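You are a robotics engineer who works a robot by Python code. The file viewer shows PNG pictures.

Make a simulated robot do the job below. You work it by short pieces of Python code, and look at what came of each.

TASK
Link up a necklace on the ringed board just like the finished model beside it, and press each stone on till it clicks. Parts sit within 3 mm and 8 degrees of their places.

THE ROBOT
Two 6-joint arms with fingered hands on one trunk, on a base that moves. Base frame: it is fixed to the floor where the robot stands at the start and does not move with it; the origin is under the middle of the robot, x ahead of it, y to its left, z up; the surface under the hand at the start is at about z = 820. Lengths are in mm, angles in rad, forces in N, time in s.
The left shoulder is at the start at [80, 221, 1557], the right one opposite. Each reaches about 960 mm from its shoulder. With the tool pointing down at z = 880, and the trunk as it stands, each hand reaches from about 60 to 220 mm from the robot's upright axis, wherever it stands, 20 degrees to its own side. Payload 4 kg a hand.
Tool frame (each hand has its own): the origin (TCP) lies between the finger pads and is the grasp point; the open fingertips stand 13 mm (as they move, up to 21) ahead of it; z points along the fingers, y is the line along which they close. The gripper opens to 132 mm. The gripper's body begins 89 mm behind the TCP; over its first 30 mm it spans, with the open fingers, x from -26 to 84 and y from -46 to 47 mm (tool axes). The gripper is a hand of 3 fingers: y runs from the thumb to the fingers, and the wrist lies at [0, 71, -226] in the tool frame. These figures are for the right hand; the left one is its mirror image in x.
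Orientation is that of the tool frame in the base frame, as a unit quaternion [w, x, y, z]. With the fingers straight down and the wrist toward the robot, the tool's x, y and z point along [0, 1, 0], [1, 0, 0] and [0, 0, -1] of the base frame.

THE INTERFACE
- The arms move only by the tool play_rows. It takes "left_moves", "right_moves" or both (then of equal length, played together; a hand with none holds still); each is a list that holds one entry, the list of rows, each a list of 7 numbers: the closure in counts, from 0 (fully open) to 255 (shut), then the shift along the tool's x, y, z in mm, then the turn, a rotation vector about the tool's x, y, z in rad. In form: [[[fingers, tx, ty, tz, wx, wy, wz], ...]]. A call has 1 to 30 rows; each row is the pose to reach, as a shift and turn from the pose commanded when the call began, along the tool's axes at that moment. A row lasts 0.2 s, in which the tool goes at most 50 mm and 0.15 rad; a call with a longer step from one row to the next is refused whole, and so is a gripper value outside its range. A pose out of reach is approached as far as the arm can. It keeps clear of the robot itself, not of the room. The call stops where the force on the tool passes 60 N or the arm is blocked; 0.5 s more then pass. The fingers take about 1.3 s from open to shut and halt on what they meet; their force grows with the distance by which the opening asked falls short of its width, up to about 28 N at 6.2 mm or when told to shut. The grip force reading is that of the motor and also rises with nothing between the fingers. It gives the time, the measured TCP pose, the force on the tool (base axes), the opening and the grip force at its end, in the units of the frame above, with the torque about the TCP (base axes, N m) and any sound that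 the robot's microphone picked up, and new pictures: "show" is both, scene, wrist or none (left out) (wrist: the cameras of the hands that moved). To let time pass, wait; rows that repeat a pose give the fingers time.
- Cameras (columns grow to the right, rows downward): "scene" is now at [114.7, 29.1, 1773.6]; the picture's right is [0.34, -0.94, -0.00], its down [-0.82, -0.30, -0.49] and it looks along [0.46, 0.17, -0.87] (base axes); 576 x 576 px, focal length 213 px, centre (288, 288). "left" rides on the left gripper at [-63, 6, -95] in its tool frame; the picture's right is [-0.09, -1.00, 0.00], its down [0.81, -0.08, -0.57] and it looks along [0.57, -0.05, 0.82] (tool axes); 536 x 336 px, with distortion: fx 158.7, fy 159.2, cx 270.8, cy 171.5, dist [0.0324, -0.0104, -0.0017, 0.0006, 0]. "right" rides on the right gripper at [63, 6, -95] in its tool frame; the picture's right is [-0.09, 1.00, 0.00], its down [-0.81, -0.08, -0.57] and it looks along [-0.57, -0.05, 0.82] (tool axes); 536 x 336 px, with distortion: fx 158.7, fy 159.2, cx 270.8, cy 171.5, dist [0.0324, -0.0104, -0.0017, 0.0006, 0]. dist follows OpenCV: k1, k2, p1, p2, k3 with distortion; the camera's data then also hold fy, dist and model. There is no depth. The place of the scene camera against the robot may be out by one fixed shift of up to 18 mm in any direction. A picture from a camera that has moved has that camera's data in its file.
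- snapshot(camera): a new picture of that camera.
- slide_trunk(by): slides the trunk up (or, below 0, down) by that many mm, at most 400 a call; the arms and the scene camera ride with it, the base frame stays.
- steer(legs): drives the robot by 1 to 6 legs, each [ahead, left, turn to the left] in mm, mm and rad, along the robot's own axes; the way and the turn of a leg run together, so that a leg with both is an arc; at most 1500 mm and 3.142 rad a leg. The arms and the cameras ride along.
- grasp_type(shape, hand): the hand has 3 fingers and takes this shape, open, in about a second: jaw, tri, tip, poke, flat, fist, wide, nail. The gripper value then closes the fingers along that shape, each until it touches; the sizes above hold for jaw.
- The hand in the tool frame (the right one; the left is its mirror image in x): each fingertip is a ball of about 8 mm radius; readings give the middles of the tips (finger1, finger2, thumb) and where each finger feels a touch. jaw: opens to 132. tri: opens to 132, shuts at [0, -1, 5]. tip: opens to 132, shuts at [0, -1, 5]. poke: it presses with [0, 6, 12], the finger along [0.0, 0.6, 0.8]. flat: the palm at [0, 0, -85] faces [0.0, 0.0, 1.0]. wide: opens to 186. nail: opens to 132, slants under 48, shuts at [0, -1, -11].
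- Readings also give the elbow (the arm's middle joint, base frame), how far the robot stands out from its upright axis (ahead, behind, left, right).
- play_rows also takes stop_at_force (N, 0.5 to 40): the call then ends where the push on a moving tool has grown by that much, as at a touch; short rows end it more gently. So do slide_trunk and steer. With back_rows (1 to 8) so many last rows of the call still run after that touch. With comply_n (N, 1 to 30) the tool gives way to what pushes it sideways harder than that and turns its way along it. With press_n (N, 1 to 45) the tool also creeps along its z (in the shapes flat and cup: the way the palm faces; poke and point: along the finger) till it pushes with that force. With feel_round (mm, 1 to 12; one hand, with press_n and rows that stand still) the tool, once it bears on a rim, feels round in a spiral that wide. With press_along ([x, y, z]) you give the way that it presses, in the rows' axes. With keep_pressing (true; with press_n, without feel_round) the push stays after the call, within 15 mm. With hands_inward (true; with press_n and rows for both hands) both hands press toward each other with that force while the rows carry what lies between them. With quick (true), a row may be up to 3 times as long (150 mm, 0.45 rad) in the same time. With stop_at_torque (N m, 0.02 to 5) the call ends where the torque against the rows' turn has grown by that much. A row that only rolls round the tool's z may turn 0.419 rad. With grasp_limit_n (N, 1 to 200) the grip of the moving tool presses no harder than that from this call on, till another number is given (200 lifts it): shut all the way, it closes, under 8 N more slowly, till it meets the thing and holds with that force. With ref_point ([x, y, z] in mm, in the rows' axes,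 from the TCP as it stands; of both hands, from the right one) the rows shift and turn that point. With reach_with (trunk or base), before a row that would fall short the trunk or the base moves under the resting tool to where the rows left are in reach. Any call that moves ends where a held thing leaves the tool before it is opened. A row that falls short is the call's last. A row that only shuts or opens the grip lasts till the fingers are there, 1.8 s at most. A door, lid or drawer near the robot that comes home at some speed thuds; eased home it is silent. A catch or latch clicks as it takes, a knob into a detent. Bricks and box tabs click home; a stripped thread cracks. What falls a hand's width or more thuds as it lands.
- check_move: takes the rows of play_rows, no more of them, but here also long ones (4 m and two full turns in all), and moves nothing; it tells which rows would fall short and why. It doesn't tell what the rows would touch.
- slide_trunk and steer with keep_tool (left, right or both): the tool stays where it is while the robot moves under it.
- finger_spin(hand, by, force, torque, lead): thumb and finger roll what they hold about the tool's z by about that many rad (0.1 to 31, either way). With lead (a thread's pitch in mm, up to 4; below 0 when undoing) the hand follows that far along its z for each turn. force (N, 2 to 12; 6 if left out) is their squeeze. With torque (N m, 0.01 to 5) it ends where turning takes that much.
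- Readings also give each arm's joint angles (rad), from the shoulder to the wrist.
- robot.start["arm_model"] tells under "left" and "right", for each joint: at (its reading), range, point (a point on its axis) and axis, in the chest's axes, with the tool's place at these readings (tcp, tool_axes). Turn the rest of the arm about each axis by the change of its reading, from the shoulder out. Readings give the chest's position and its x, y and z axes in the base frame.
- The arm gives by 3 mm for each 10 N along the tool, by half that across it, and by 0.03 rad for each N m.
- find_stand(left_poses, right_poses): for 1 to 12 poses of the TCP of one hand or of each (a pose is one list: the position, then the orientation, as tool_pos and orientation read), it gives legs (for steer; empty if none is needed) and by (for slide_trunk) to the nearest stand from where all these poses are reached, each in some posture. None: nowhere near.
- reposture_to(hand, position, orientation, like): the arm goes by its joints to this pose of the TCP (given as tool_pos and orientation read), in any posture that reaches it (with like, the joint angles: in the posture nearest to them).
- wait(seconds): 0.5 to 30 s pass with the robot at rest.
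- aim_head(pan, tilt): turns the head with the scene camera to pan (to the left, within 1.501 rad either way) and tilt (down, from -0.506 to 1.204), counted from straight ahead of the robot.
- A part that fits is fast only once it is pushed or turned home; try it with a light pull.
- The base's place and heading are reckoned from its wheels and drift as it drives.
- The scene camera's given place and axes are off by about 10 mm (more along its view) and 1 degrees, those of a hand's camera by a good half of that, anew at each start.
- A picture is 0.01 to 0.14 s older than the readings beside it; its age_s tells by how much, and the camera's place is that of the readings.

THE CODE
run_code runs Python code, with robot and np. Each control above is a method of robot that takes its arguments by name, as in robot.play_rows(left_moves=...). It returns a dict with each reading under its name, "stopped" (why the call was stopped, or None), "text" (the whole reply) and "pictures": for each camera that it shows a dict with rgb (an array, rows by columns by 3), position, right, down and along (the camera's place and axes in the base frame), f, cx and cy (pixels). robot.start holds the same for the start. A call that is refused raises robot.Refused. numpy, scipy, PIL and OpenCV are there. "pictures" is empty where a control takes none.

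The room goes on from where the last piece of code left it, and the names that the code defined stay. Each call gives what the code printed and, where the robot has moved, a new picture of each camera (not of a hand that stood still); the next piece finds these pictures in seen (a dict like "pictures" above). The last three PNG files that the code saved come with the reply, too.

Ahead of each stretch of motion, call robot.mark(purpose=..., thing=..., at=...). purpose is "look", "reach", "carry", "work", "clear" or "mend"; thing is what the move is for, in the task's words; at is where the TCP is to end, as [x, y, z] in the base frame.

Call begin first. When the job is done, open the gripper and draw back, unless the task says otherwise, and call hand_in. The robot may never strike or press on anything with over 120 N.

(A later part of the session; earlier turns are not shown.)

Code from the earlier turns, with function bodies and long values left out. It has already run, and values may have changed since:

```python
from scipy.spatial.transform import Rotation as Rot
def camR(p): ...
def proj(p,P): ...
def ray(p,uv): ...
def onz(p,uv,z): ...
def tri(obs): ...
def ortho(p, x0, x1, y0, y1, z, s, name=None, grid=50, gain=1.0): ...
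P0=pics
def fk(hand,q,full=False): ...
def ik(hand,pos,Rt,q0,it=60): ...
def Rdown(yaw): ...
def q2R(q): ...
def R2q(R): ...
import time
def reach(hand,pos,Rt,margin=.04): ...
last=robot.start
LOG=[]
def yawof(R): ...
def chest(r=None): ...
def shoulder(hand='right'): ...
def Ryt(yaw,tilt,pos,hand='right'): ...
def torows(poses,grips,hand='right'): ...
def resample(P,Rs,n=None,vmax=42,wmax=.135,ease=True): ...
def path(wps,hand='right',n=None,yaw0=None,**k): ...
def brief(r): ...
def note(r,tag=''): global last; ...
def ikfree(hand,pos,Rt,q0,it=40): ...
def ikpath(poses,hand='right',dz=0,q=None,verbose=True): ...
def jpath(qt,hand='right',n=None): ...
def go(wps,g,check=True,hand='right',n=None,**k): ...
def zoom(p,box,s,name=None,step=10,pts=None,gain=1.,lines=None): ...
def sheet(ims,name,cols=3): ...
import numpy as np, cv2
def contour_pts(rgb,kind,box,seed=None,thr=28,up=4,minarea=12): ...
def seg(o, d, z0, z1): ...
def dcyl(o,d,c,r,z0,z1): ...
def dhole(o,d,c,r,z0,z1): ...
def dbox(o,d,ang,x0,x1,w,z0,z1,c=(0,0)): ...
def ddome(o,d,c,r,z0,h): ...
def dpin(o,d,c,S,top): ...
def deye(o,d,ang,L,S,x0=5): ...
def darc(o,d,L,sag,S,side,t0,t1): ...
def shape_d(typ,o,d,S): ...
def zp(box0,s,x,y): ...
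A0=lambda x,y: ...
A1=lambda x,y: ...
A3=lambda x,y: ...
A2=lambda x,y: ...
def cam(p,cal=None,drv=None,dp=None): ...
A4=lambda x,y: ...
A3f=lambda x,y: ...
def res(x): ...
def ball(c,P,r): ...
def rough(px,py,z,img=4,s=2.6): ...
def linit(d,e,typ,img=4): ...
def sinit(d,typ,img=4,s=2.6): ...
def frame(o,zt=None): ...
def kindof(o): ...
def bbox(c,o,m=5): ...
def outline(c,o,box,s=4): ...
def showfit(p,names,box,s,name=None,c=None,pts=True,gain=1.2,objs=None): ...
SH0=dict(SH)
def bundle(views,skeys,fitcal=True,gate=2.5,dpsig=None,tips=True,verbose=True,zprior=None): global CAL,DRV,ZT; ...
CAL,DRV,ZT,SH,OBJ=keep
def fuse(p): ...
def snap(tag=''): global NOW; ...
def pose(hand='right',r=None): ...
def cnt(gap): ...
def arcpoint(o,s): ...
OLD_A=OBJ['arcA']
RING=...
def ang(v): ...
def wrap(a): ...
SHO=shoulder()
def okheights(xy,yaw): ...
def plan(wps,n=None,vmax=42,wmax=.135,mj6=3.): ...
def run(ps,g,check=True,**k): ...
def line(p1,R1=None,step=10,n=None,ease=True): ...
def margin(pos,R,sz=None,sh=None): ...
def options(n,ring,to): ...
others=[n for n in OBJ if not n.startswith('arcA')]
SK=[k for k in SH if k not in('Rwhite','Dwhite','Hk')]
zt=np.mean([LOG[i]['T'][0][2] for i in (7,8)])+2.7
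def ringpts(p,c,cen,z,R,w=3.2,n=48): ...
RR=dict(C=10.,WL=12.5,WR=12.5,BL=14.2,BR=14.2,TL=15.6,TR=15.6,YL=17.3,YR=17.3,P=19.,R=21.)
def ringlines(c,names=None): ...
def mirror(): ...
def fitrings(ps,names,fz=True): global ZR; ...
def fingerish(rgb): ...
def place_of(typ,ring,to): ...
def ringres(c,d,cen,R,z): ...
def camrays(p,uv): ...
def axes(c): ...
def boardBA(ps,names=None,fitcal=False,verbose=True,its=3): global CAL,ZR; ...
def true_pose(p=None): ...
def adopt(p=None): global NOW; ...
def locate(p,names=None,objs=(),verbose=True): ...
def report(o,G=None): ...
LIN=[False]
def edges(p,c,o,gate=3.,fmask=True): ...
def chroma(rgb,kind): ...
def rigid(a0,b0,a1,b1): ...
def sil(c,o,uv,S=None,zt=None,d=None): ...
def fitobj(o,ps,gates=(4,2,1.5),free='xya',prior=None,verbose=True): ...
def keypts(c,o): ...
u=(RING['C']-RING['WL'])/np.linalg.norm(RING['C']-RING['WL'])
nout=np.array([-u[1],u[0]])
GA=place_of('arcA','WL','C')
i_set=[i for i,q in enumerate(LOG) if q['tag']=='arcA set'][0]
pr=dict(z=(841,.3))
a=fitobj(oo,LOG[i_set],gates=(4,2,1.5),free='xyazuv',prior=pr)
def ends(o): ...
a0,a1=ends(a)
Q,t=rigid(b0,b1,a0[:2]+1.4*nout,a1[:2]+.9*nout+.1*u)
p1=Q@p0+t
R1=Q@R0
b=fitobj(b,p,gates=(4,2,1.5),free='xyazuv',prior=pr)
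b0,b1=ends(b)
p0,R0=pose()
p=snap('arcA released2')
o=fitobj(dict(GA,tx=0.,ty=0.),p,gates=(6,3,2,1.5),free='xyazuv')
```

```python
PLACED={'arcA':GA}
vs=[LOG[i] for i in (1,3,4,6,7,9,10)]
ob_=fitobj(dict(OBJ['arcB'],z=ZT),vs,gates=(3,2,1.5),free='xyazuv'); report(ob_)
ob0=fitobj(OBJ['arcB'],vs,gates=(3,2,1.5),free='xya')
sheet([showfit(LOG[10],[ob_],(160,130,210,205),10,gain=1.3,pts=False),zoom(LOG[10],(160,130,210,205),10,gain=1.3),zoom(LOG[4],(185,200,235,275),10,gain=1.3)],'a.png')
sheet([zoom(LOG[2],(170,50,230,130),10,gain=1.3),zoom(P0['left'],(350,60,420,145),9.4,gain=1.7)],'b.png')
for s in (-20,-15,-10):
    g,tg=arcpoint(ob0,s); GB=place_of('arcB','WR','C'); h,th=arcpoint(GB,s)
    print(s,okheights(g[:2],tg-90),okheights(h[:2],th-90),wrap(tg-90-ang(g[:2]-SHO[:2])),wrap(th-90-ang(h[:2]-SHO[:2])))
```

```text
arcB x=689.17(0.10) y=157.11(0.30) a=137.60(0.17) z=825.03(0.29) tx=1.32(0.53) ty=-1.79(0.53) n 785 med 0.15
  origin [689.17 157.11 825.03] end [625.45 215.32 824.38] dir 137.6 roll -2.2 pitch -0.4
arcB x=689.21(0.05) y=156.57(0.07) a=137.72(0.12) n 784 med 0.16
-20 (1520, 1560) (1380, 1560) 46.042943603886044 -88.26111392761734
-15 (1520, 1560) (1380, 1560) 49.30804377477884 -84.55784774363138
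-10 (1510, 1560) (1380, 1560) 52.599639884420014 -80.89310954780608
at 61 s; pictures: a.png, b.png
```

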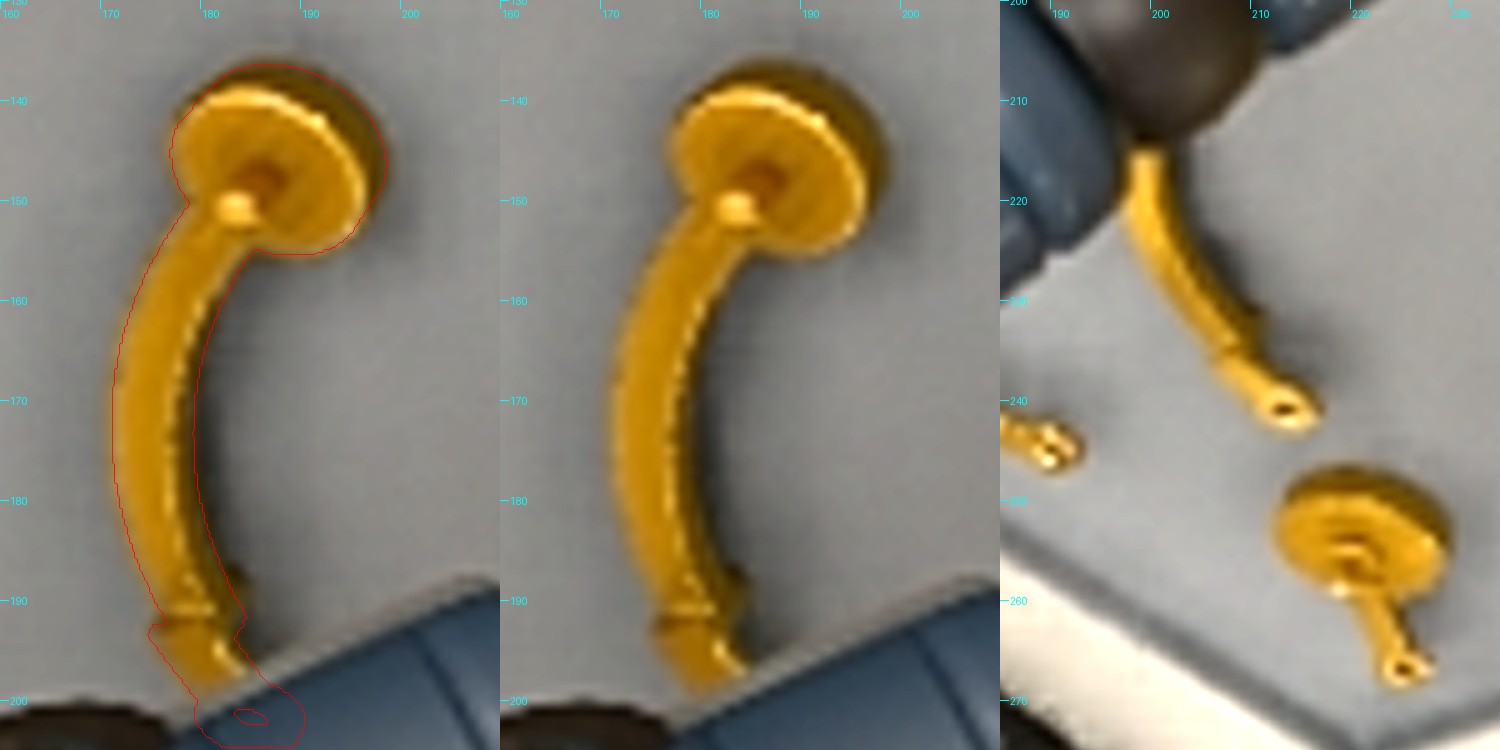

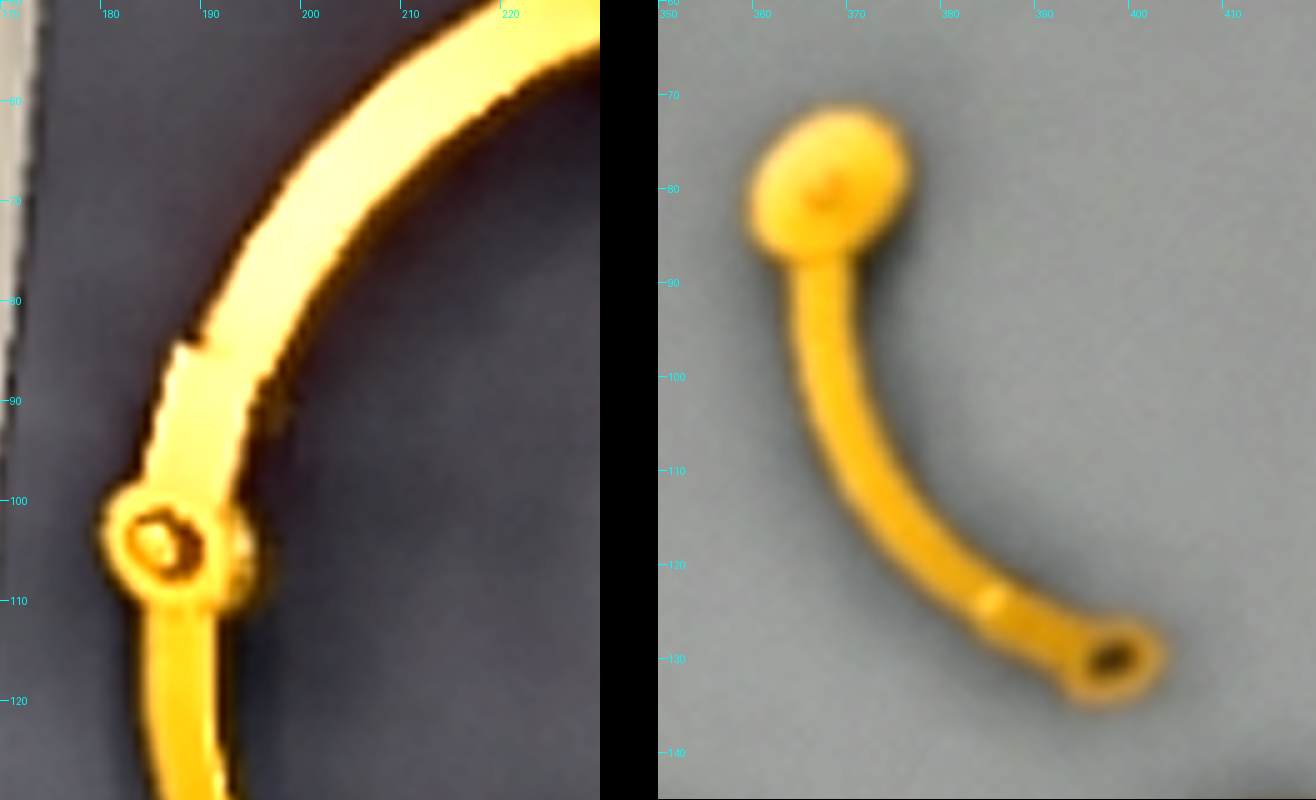

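```python
OBJ['arcB']=ob0; TRAY=[n for n in OBJ if n!='arcA']
robot.mark(purpose='clear',thing='first arc link',at=list(pose()[0]+[0,0,55]))
r=note(robot.slide_trunk(by=56)); p=snap('board after arcA'); locate(p); adopt()
g,tg=arcpoint(OBJ['arcB'],-11); g[2]=ZT
robot.mark(purpose='reach',thing='second arc link',at=list(g-[0,0,3]))
ps=plan([([700,340,885],None),(g+[0,0,22],tg-90)],mj6=2.5); print(len(ps))
r=run(ps,cnt(20))
p=snap('arcB hover'); o=fitobj(OBJ['arcB'],p)
showfit(p,[o],(200,40,350,250),5.5,'a.png')
```

```text
t 62.2 stop None | pos [766.1 520.7 890.8] yaw -162.7 z [-0.  0. -1.] F [-0.1, -0.2, -0.1] gap 19.8 grip 0.2 {}
located: dp [-0.79 -0.58  0.12  0.51 -0.45 -0.32] n 209 med 0.06 ['BL', 'P', 'YR', 'TR', 'BR', 'WR', 'R']
22
ik err max 0.1 qmin [-0.52  0.07  0.    1.26 -0.7  -1.93 -2.79] qmax [ 0.07  0.22  0.    1.52 -0.22 -0.89 -0.85] end [ 0.07  0.18  0.    1.26 -0.51 -1.93 -0.85]
t 67.1 stop None | pos [673.2 187.3 847.5] yaw 39.6 z [ 0.01  0.01 -1.  ] F [-0.2, -0.2, 0.2] gap 20.1 grip 0.0 {}
arcB x=690.71(0.12) y=157.10(0.13) a=138.18(0.14) n 291 med 0.29
at 67 s; pictures: scene, right, left, a.png
```

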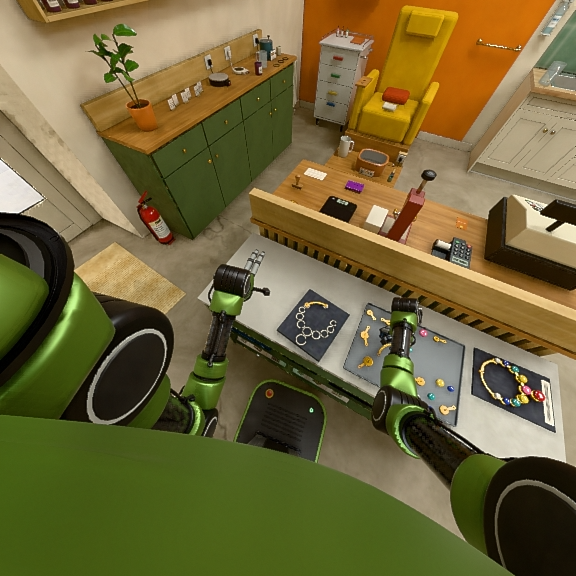

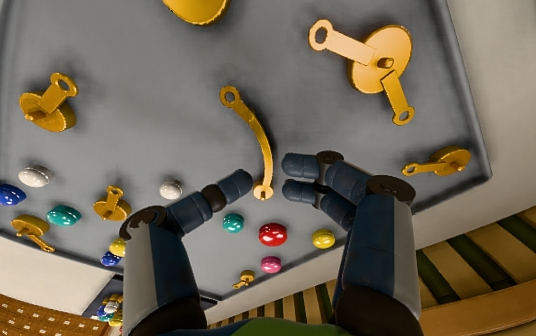

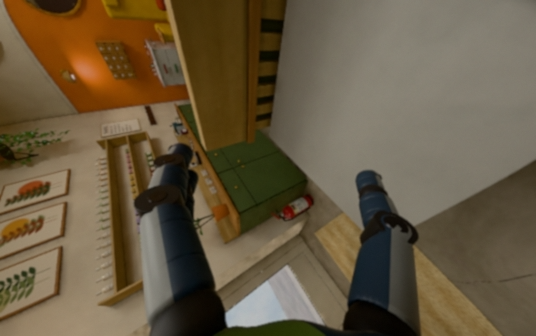

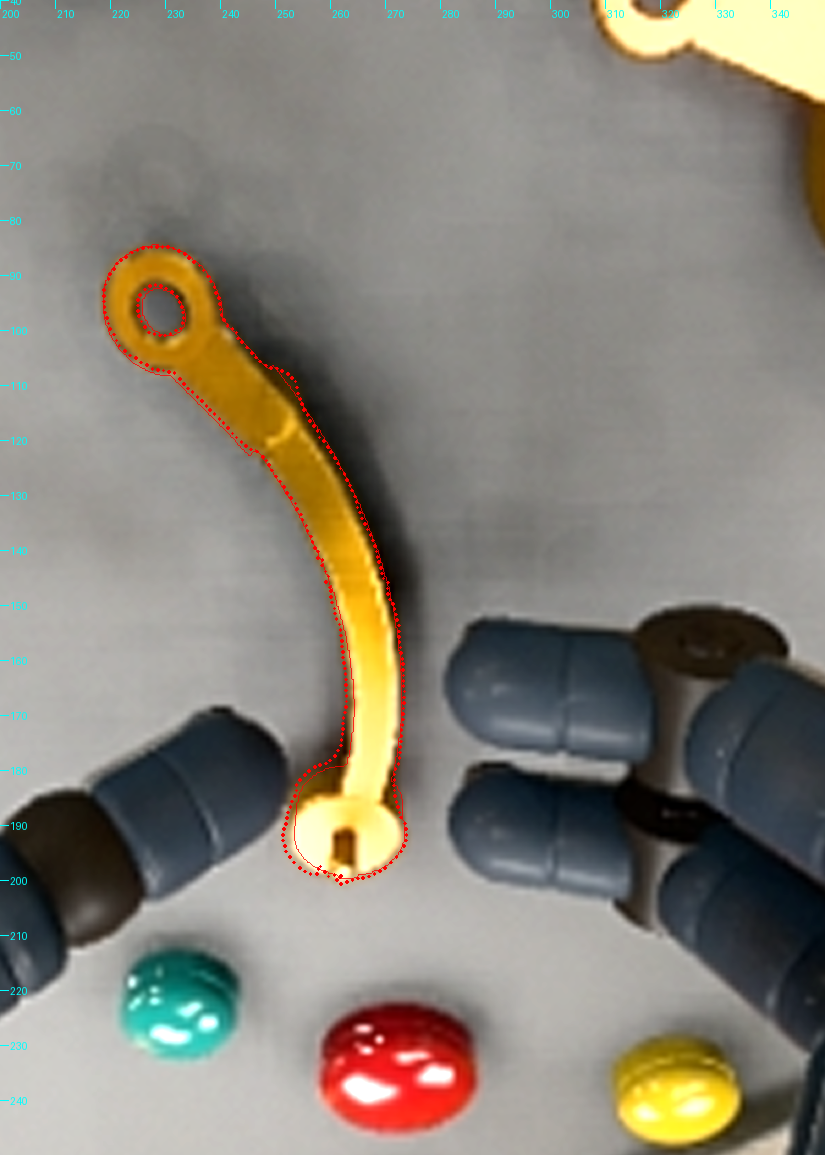

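```python
MODE=['lin']
def edges(p,c,o,gate=3.,fmask=True):
    b=bbox(c,o)
    if b is None: return np.zeros((0,2))
    board=p['T'][0][1]>330
    LIN[0]=board or MODE[0]=='lin'
    uv=contour_pts(p['rgb'],kindof(o),b,thr=22 if kindof(o)=='white' else (45 if board else 30)); LIN[0]=False
    if len(uv)==0: return uv
    if fmask:
        if 'fm' not in p: p['fm']=fingerish(p['rgb'])
        uv=uv[~p['fm'][np.round(uv[:,1]).astype(int),np.round(uv[:,0]).astype(int)]]
    if len(uv)==0: return uv
    return uv[np.abs(sil(c,o,uv))<gate]
OBJ['arcA0']=OLD_A
V=[(q,others+(['arcA0'] if i<5 else ['arcA'] if i<8 else [])) for i,q in enumerate(LOG[:11]) if i not in (8,)]+[(LOG[-1],others)]
SH0.update(Larc=86.7,Lblue=31.1,Lteal=34,Lyellow=37,Lpink=40.1,Lred=44.1)
t0=time.time()
bundle(V,SK,dpsig=(.4,.001),zprior=(zt,.3),tips=False,gate=2.5);print(time.time()-t0)
del OBJ['arcA0']
showfit(LOG[-1],OBJ,(0,0,480,290),3,'a.png',pts=False)
showfit(LOG[-1],['arcB','cen'],(200,10,430,210),6,'b.png')
```

```text
med res 0.124 CAL [ 6.55  2.3  -4.86] [0.005, -0.0134, 0.0097] sd [0.23 0.23 0.37] [0.0005, 0.0007, 0.0009] DRV [-4.806, -2.362, -0.008] ZT 825.51+-0.30 tips [-0. -0. -0. -0.]
{'Hd': 8.34, 'Hp': 17.43, 'rp': 2.96, 'za': 8.76, 'ta': 2.02, 'wa': 8.5, 'ro': 6.56, 'ri': 2.83, 'Larc': 86.07, 'sag': 13.45, 'wb': 7.07, 'zb0': 3.42, 'zb1': 7.94, 'cut': 12.58, 'dwhite': 9.73, 'dknob': 6.93, 'dblue': 11.23, 'dteal': 12.73, 'dyellow': 14.43, 'dpink': 16.27, 'dred': 18.39, 'Lblue': 31.23, 'Lteal': 33.57, 'Lyellow': 36.79, 'Lpink': 39.71, 'Lred': 43.75, 'apink': 1.3, 'hs': 8.25, 'gs': -1.74, 'Rblue': 10.39, 'Rteal': 11.94, 'Ryellow': 13.93, 'Rpink': 15.53, 'Rred': 17.8, 'Dblue': 7.5, 'Dteal': 7.29, 'Dyellow': 7.99, 'Dpink': 7.96, 'Dred': 8.25, 'eb': -0.05, 'es': -0.14}
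[[-0.06  0.14 -0.37 -0.3  -0.07 -0.54]
 [-0.02 -0.56 -0.23  1.61  0.3   0.6 ]
 [ 0.3   0.04  0.   -0.27 -0.04  0.56]
 [-0.22  0.38  0.44  0.32 -0.01 -0.15]
 [-0.15  0.36  0.46  0.41 -0.85  0.38]
 [ 0.09 -0.45 -0.15 -0.22 -0.01  0.63]
 [ 0.17  0.33 -0.19  0.98 -0.12  0.89]
 [ 0.1  -0.02  0.35 -0.47  0.95  0.4 ]
 [-0.08  0.45  0.12 -0.67  0.83 -0.51]
 [ 0.11 -0.53  0.04 -0.62 -0.69  0.32]
 [-0.16 -0.07 -0.16  0.7  -0.91 -1.91]]
49.95535349845886
at 67 s; pictures: a.png, b.png
```

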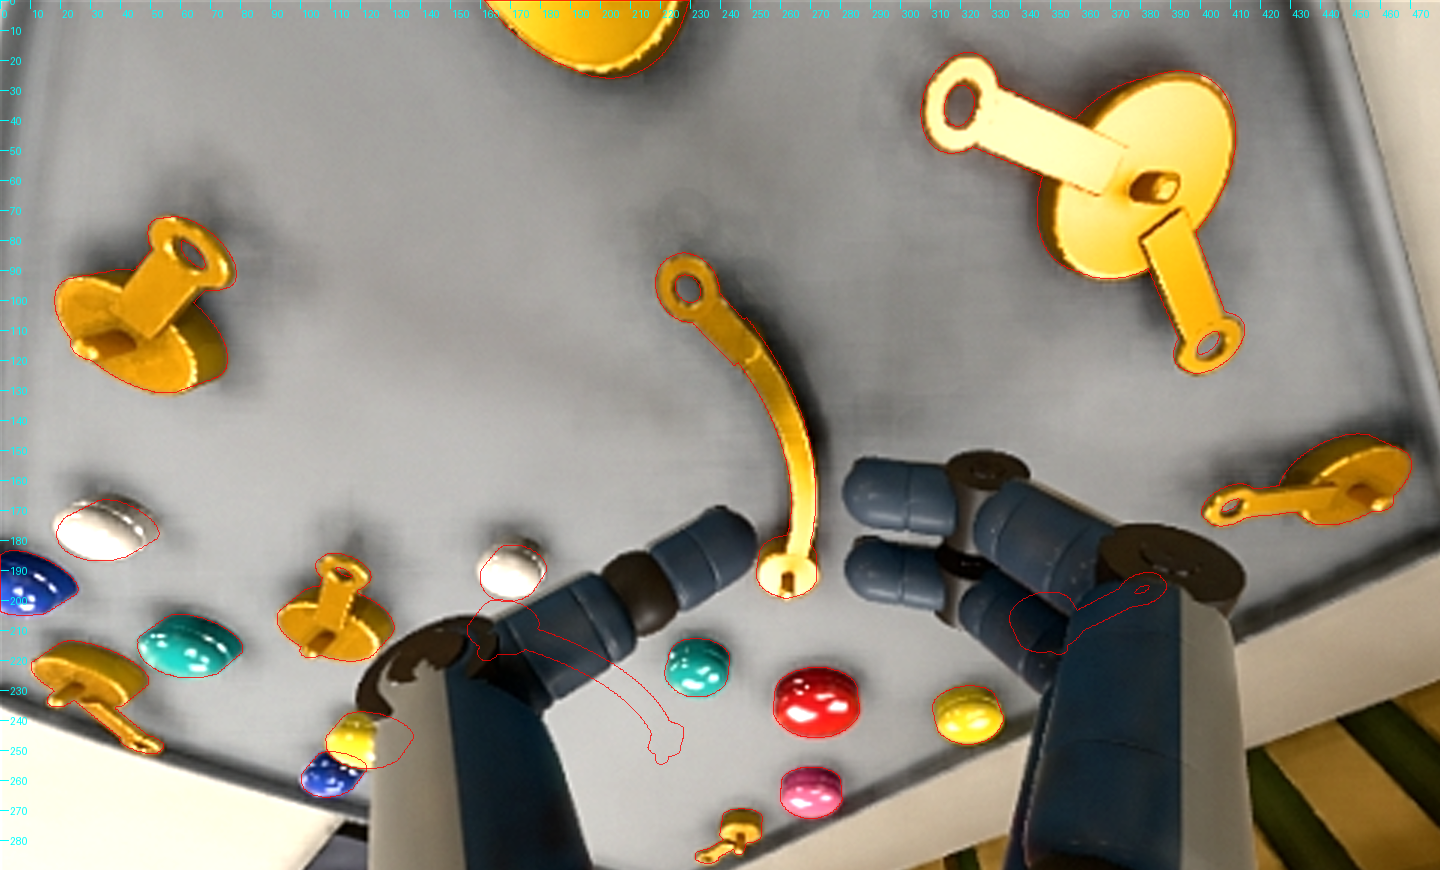

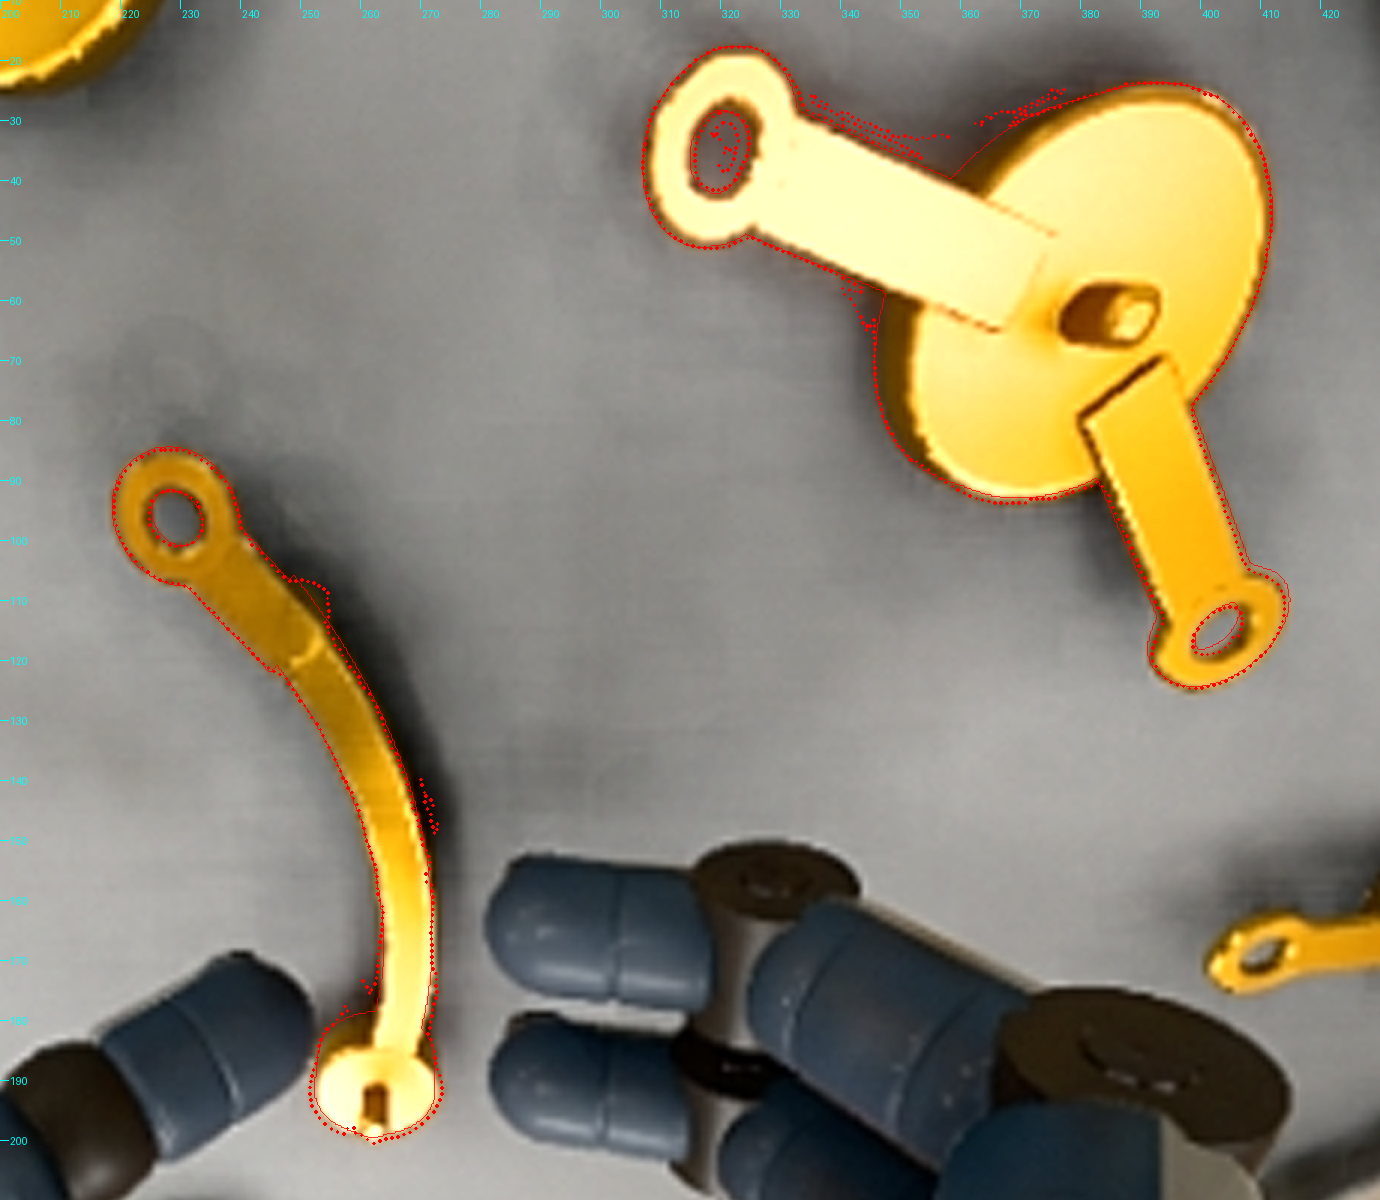

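```python
SH['rp']=2.3
BV=[q for q in LOG if q['T'][0][1]>330]
mirror(); RR['YL']=RR['YR']
boardBA([BV[i] for i in (0,1,2,3,6,10,11)],[k for k in RING if k!='YL'],its=2)
for a_,b_ in [('C','WR'),('WR','BR'),('BR','TR'),('TR','YR'),('YR','P'),('P','R'),('C','WL'),('WL','BL'),('BL','TL')]: print(a_,b_,np.linalg.norm(RING[a_]-RING[b_]).round(2),end='; ')
adopt(LOG[-1])
g,tg=arcpoint(OBJ['arcB'],-11); Rg=Rdown(np.radians(tg-90)); print(g,pose()[0])
def grab(g,Rg,gap,limit=5,press=3,lift=(6,14,22),z0=-1.2):
    r=run(line([g[0],g[1],ZT+z0],Rg,step=10),cnt(gap),check=False)
    r=run([pose()]*4,[cnt(gap)]*2+[255]*2,check=False,press_n=press,grasp_limit_n=limit)
    p=snap('shut'); print(r['right_fingertips'])
    return p
p=grab(g,Rg,20)
o=fitobj(OBJ['arcB'],p,free='xyazuv',prior=dict(z=(ZT,.5))); report(o)
showfit(p,[o],(200,40,350,250),5.5,'a.png',pts=False)
```

```text
ZR 839.27 med 0.05 CAL [ 6.55  2.3  -4.86] [0.005, -0.0134, 0.0097]
{'C': ([765.4, 472.0], 9.0), 'WL': ([740.7, 554.2], 12.0), 'BL': ([713.0, 568.1], 13.3), 'TL': ([679.3, 568.9], 14.9), 'P': ([623.9, 519.4], 18.4), 'YR': ([621.7, 479.7], 16.7), 'TR': ([638.2, 446.8], 15.0), 'BR': ([665.5, 427.0], 13.3), 'WR': ([695.8, 421.1], 11.9), 'R': ([582.3, 533.3], 20.9)}
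[[ 0.15 -0.26  0.33  0.09 -0.24  0.4 ]
 [-0.06  0.37 -0.03 -0.78  0.47 -0.91]
 [ 0.14  0.65  0.58 -0.47  0.08  0.74]
 [ 0.11  0.16 -0.15  0.21 -0.45  0.65]
 [ 0.35 -0.74 -0.25  0.32  0.26 -0.42]
 [-0.06  0.15 -0.55 -0.13  0.55 -0.38]
 [-0.66 -0.31  0.06  0.37 -0.5  -0.1 ]]
C WR 86.22; WR BR 30.88; BR TR 33.76; TR YR 36.78; YR P 39.81; P R 43.81; C WL 85.82; WL BL 30.98; BL TL 33.67; [673.83 187.41 825.51] [673.27 188.18 846.84]
t 68.2 stop None | pos [674.4 187.7 826. ] yaw 39.2 z [ 0. -0. -1.] F [0.1, -0.6, -0.3] gap 20.1 grip 0.0 {}
t 70.6 stop None | pos [674.  186.7 824.1] yaw 39.2 z [ 0.01 -0.   -1.  ] F [-0.9, -0.2, 2.5] gap 3.0 grip 5.3 {'right_touch': [[10.0, 3.5, -10.3], [-10.4, 2.5, -10.3], [1.4, -4.2, -9.2]]}
[[11.6, 8.4, -11.2], [-12.0, 8.7, -11.5], [0.1, -10.3, -12.1]]
arcB x=689.34(0.14) y=155.97(0.14) a=138.29(0.18) z=826.78(0.19) tx=-2.24(0.81) ty=-0.10(0.74) n 362 med 0.26
  origin [689.34 155.97 826.78] end [625.09 213.19 824.44] dir 138.3 roll 1.6 pitch -1.6
at 71 s; pictures: scene, right, a.png
```

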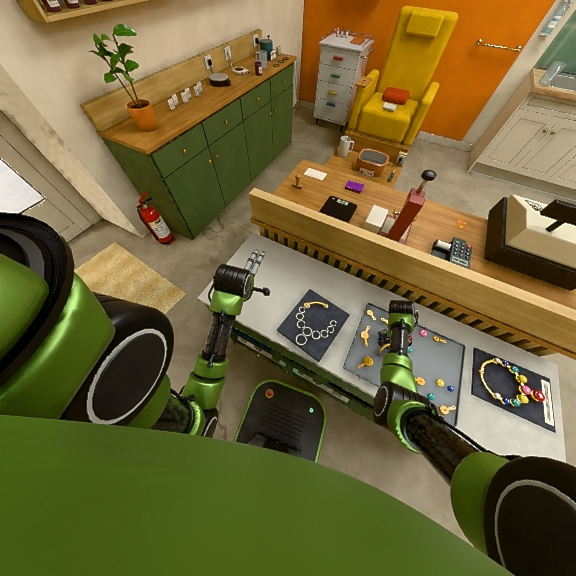

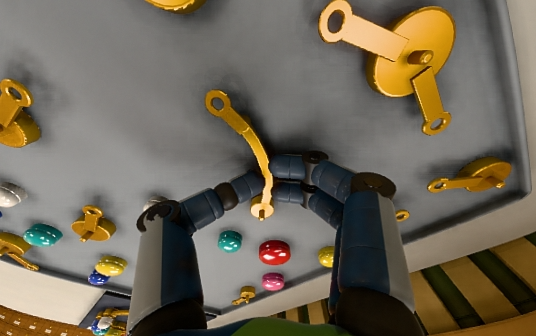

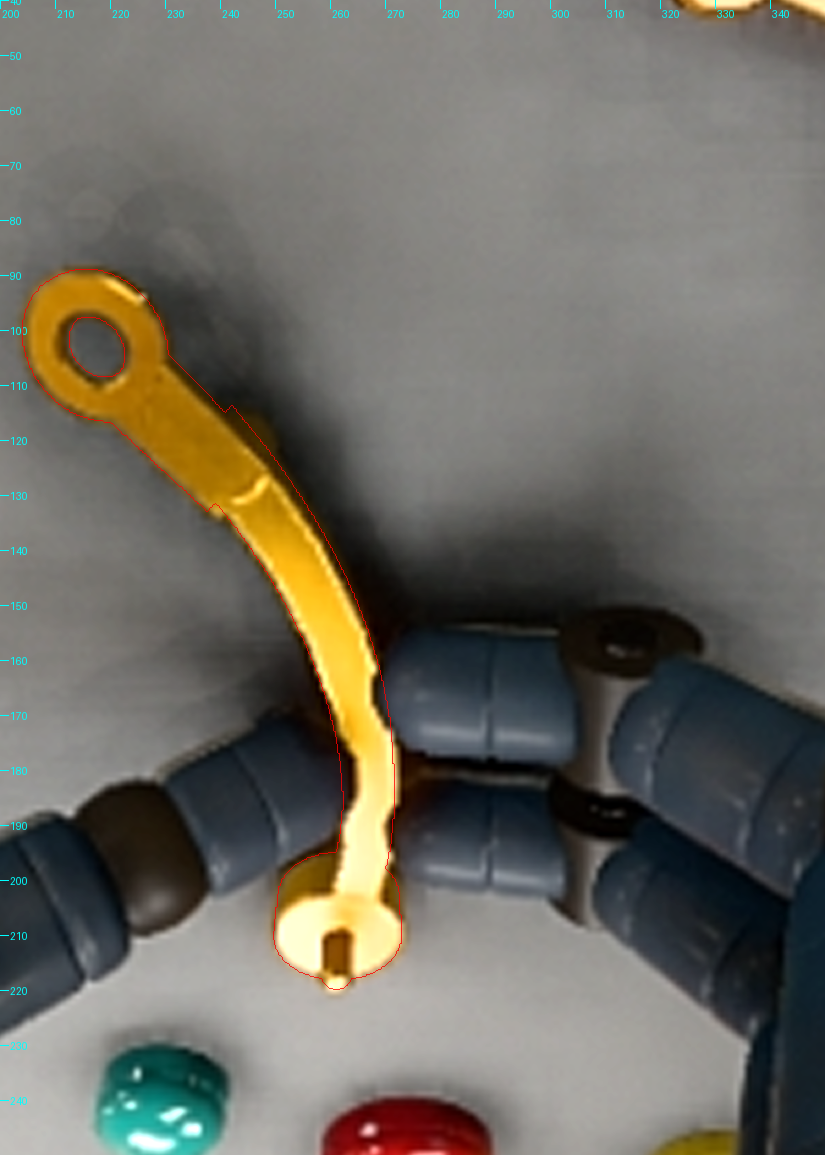

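```python
mirror(); RR['YL']=RR['YR']; ZB=836.5
PLACED['arcA']=place_of('arcA','WL','C')
def locate_tray(p,skip=()):
    obs=[OBJ[n] for n in TRAY if n not in skip and OBJ[n]['typ']!='s_white']
    locate(p,names=['C'],objs=obs)
def inhand(o,p):
    tp,tR=true_pose(p); t,R=frame(o); return tR.T@(t-tp),tR.T@R
def fromhand(typ,H,T):
    t=T[0]+T[1]@H[0]; R=T[1]@H[1]; z=R[:,2]; w=np.cross([0,0,1],z); w=w/max(np.linalg.norm(w),1e-9)*np.arcsin(min(1,np.linalg.norm(w)))
    F=Rot.from_rotvec(w).as_matrix().T@R
    return dict(typ=typ,x=t[0],y=t[1],z=t[2],a=np.arctan2(F[1,0],F[0,0]),tx=w[0],ty=w[1])
def tool_for(G,H,level=True):
    """upright tool pose that puts the held part at G (plan view), its origin at G's height"""
    t,R=frame(G); d=H[1][:,0]; yaw=ang(R[:2,0])-ang((Rdown(0)@d)[:2]); Rt=Rdown(np.radians(yaw)); return t-Rt@H[0],Rt
locate_tray(p,['arcB']); o=fitobj(OBJ['arcB'],p); H=inhand(o,p); print(H[0],true_pose(p)[0]); H0=H
adopt(p); TRAY.remove('arcB')
GB=place_of('arcB','WR','C'); tp,tR=tool_for(GB,H)
robot.mark(purpose='carry',thing='second arc link',at=list(tp))
p0,R0=pose()
up=[(p0+[0,0,z],R0) for z in (5,13)]
NOW=(last,up[-1]); ps=plan([(p0+[3,15,38],yawof(R0)-4),([705,330,882],None),(tp+[0,0,20],yawof(tR))],mj6=3,wmax=.14); NOW=(last,(p0,R0))
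r=run(up+ps,255)
p=snap('arcB over board'); locate(p); adopt()
o=fromhand('arcB',H,pose()); report(o)
o2=fitobj(o,p,gates=(4,2,1.5),free='xyazuve',prior=dict(z=(o['z'],.5),e=(0,.3))); report(o2)
showfit(p,[o2,PLACED['arcA']],(150,40,350,250),5.5,'a.png',pts=False)
```

```text
located: dp [ 0.13 -0.15 -1.2  -1.2  -0.45  2.16] n 904 med 0.12 []
arcB x=688.93(0.09) y=156.26(0.10) a=137.52(0.10) n 368 med 0.30
[-33.07  -7.76  -2.6 ] [674.13 186.83 822.78]
lean up to 21, at the end 0
ik err max 0.1 qmin [-0.21  0.02  0.    1.1  -0.5  -1.93 -0.82] qmax [ 0.08  0.31  0.    1.58  0.67 -1.63  1.25] end [-0.21  0.31  0.    1.1   0.67 -1.63  1.25]
t 74.9 stop None | pos [728.3 430.9 853.3] yaw -62.0 z [-0.   -0.01 -1.  ] F [0.7, -0.5, 0.3] gap 2.8 grip 5.1 {'right_touch': [[11.0, 2.9, -10.2], [-10.3, 3.2, -9.5], [0.7, -3.5, -9.8]]}
located: dp [ 0.03 -0.38  0.45 -0.83  0.1  -1.85] n 186 med 0.08 ['BL', 'TL', 'YL', 'P', 'TR', 'BR', 'R']
  origin [696.04 422.4  856.46] end [765.2  473.65 856.39] dir 36.5 roll -0.1 pitch -0.0
arcB x=696.69(0.20) y=421.51(0.15) a=36.43(0.25) z=855.62(0.23) tx=-6.20(0.71) ty=-3.67(0.73) e=-0.11(0.07) n 269 med 0.21
  origin [696.69 421.51 855.62] end [765.98 472.57 854.52] dir 36.4 roll -7.2 pitch -0.7
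at 75 s; pictures: scene, right, a.png
```

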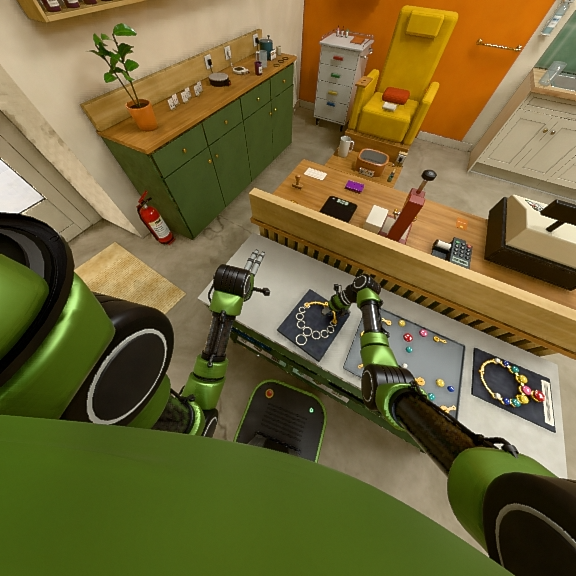

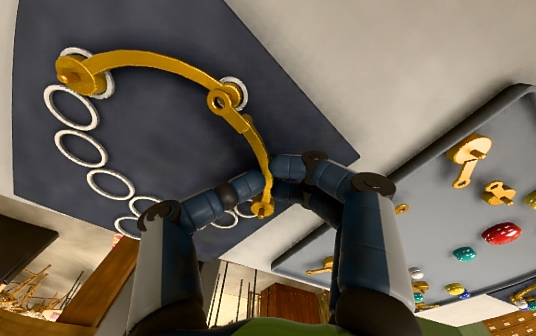

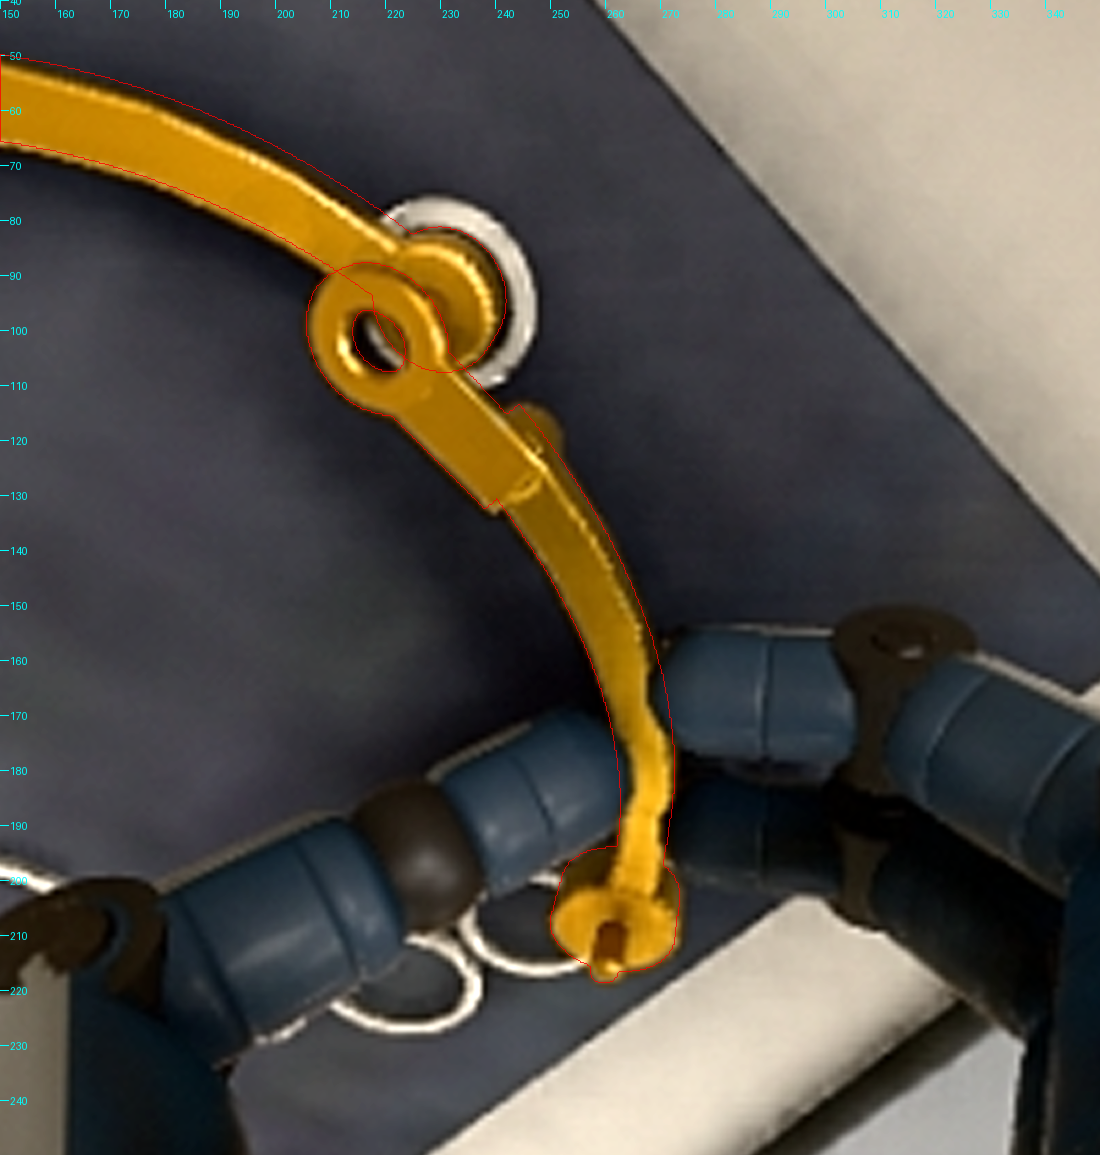

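```python
for q in BV[-2:]: locate(q)
A_=fitobj(PLACED['arcA'],BV[-2:]+[p],gates=(2,1.5),free='xyae'); report(A_); PLACED['arcA']=A_; print(RING['WL'],RING['C'])
def pt(o,loc):
    t,R=frame(o); return t+R@np.array(loc,float)
PIN={'C':pt(A_,[SH['Larc'],0,0])[:2],'WL':pt(A_,[0,0,0])[:2]}
def aim(o,ring,pin,L,wr=.5):
    d=pt(o,[0,0,1.5]); e=pt(o,[L,0,9.5]); Q,t=rigid(d,e,ring,pin)
    print('  disc off',(d[:2]-ring),'eye off',(e[:2]-pin),'disc z %.1f eye z %.1f'%(pt(o,[0,0,0])[2]-ZB,pt(o,[L,0,8.7])[2]-ZB))
    p0,R0=pose(); return Q@p0+t,Q@R0
p1,R1=aim(o2,RING['WR'],PIN['C'],SH['Larc']); H=inhand(o2,p)
r=run([(p1-[0,0,2],R1),(p1-[0,0,6],R1),(p1-[0,0,7.5],R1)],255)
p=snap('arcB low'); locate(p); adopt(); print(pose()[0],p1)
o=fromhand('arcB',H,pose()); o['e']=o2['e']; report(o)
o2=fitobj(o,p,gates=(2,1.5),free='xyazuv',prior=dict(z=(o['z'],.4))); report(o2); aim(o2,RING['WR'],PIN['C'],SH['Larc'])
c=cam(p,dp=p['dp'])
sheet([zoom(p,(195,75,255,135),11,gain=1.3,pts=proj(c,[np.r_[PIN['C'],ZB+z] for z in (8.3,16)])),zoom(p,(230,175,290,235),11,gain=1.3,lines=ringlines(c,['WR']))],'a.png')
```

```text
located: dp [-0.2   0.16 -0.59 -0.46  0.78 -0.71] n 229 med 0.05 ['BL', 'TL', 'P', 'YR', 'TR', 'BR', 'WR', 'R']
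located: dp [-0.71 -0.32  0.04  0.31 -0.38 -0.13] n 209 med 0.06 ['BL', 'P', 'YR', 'TR', 'BR', 'WR', 'R']
arcA x=739.86(0.06) y=555.20(0.05) a=-72.98(0.06) e=0.29(0.03) n 1032 med 0.27
  origin [739.86 555.2  836.5 ] end [765.05 472.9  836.5 ] dir -73.0 roll 0.0 pitch -0.0
[740.5  554.57] [765.38 472.02]
  disc off [0.79 0.56] eye off [0.32 0.69] disc z 19.1 eye z 26.7
ik err max 0.1 qmin [-0.22  0.31  0.    1.08  0.66 -1.63  1.24] qmax [-0.22  0.31  0.    1.1   0.66 -1.61  1.25] end [-0.22  0.31  0.    1.08  0.66 -1.61  1.24]
t 75.8 stop None | pos [727.5 430.  844.1] yaw -62.0 z [-0.   -0.01 -1.  ] F [-0.5, 0.4, 0.3] gap 2.8 grip 5.1 {'right_touch': [[11.2, 2.7, -10.5], [-10.0, 3.2, -9.9], [0.4, -2.8, -10.2]]}
located: dp [-0.05  0.73  0.95 -0.56 -0.05  0.22] n 209 med 0.06 ['BL', 'TL', 'YL', 'P', 'YR', 'TR', 'BR', 'R']
[728.45 430.41 845.05] [728.24 430.48 853.72]
  origin [696.26 420.84 846.91] end [765.59 471.84 845.9 ] dir 36.3 roll -7.2 pitch -0.7
arcB x=696.29(0.19) y=420.86(0.14) a=36.26(0.22) z=846.79(0.19) tx=-6.30(0.73) ty=-4.03(0.67) n 231 med 0.19
  origin [696.29 420.86 846.79] end [765.72 471.73 846.07] dir 36.2 roll -7.5 pitch -0.5
  disc off [ 0.38 -0.08] eye off [ 0.   -0.13] disc z 10.3 eye z 18.2
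at 76 s; pictures: scene, right, a.png
```

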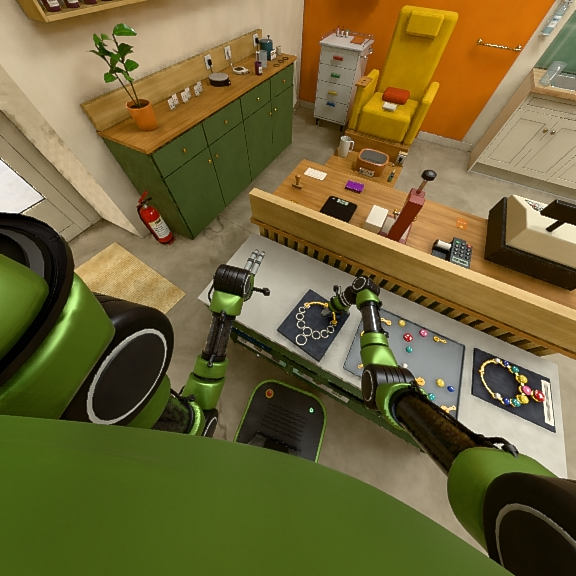

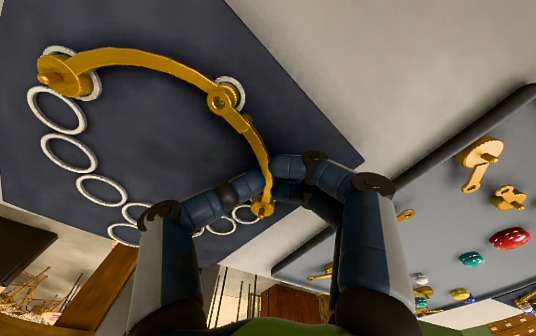

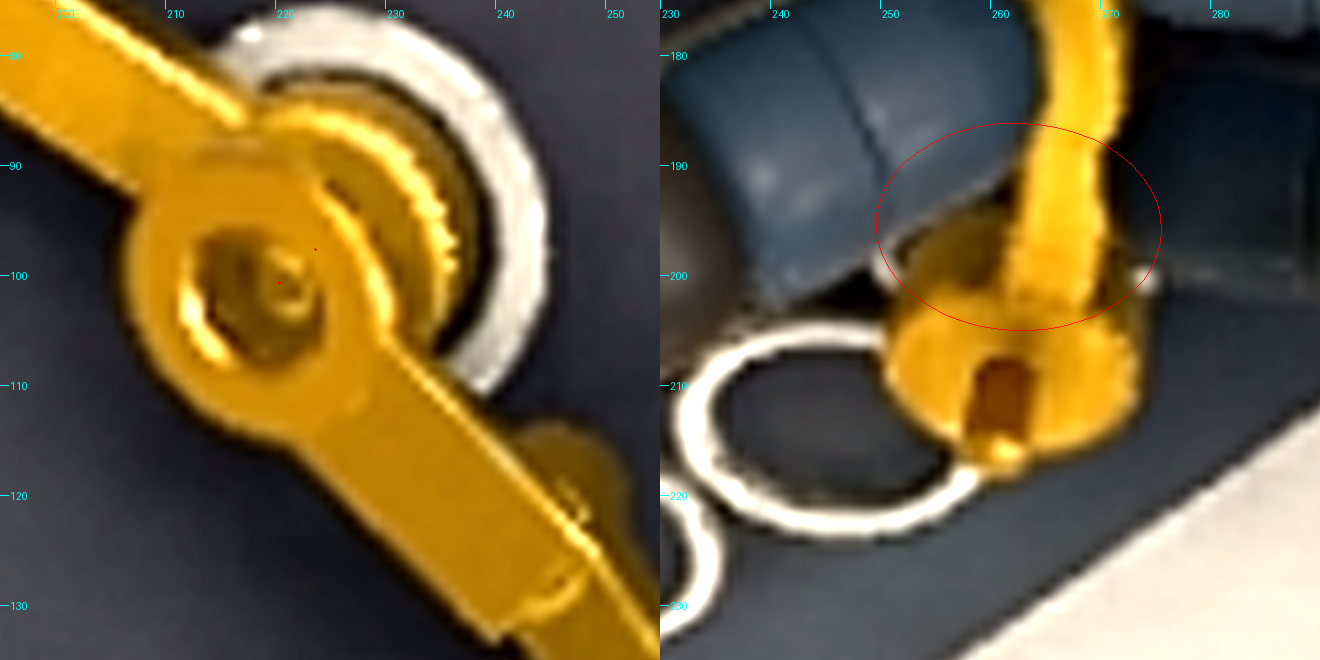

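```python
p1,R1=aim(o2,RING['WR'],PIN['C'],SH['Larc']); H=inhand(o2,p)
r=run([(p1-[0,0,z],R1) for z in (3,6,8.5,10.5,10.8)],255,check=False,stop_at_force=3)
p=snap('arcB down'); locate(p); adopt(); print(pose()[0],p1)
o=fromhand('arcB',H,pose()); o['e']=o2['e']; report(o)
o2=fitobj(o,p,gates=(2,1.5),free='xyazuv',prior=dict(z=(o['z'],.6))); report(o2); aim(o2,RING['WR'],PIN['C'],SH['Larc'])
c=cam(p,dp=p['dp'])
sheet([zoom(p,(195,75,255,135),11,gain=1.3,pts=proj(c,[np.r_[PIN['C'],ZB+z] for z in (8.3,16)])),zoom(p,(230,175,290,235),11,gain=1.3,lines=ringlines(c,['WR']))],'a.png')
```

```text
disc off [ 0.38 -0.08] eye off [ 0.   -0.13] disc z 10.3 eye z 18.2
t 77.1 stop None | pos [727.5 429.4 834.7] yaw -62.5 z [-0. -0. -1.] F [-0.6, 0.2, 0.7] gap 2.8 grip 4.5 {'right_touch': [[10.5, 2.5, -11.2], [-11.0, 2.4, -9.9], [1.0, -3.2, -9.6]]}
located: dp [-0.12  0.76  0.75  0.06 -0.58  0.79] n 224 med 0.05 ['BL', 'TL', 'YL', 'P', 'YR', 'TR', 'BR', 'R']
[728.11 429.87 835.12] [728.22 430.52 845.05]
  origin [695.86 420.6  836.84] end [765.73 470.87 836.15] dir 35.7 roll -7.5 pitch -0.5
arcB x=694.62(0.22) y=421.00(0.18) a=36.72(0.22) z=836.96(0.22) tx=-0.70(1.00) ty=1.47(0.75) n 255 med 0.28
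  origin [694.62 421.   836.96] end [763.59 472.45 834.56] dir 36.7 roll 0.3 pitch -1.6
  disc off [-1.14 -0.09] eye off [-1.22 -0.33] disc z 0.5 eye z 6.8
at 77 s; pictures: scene, right, a.png
```

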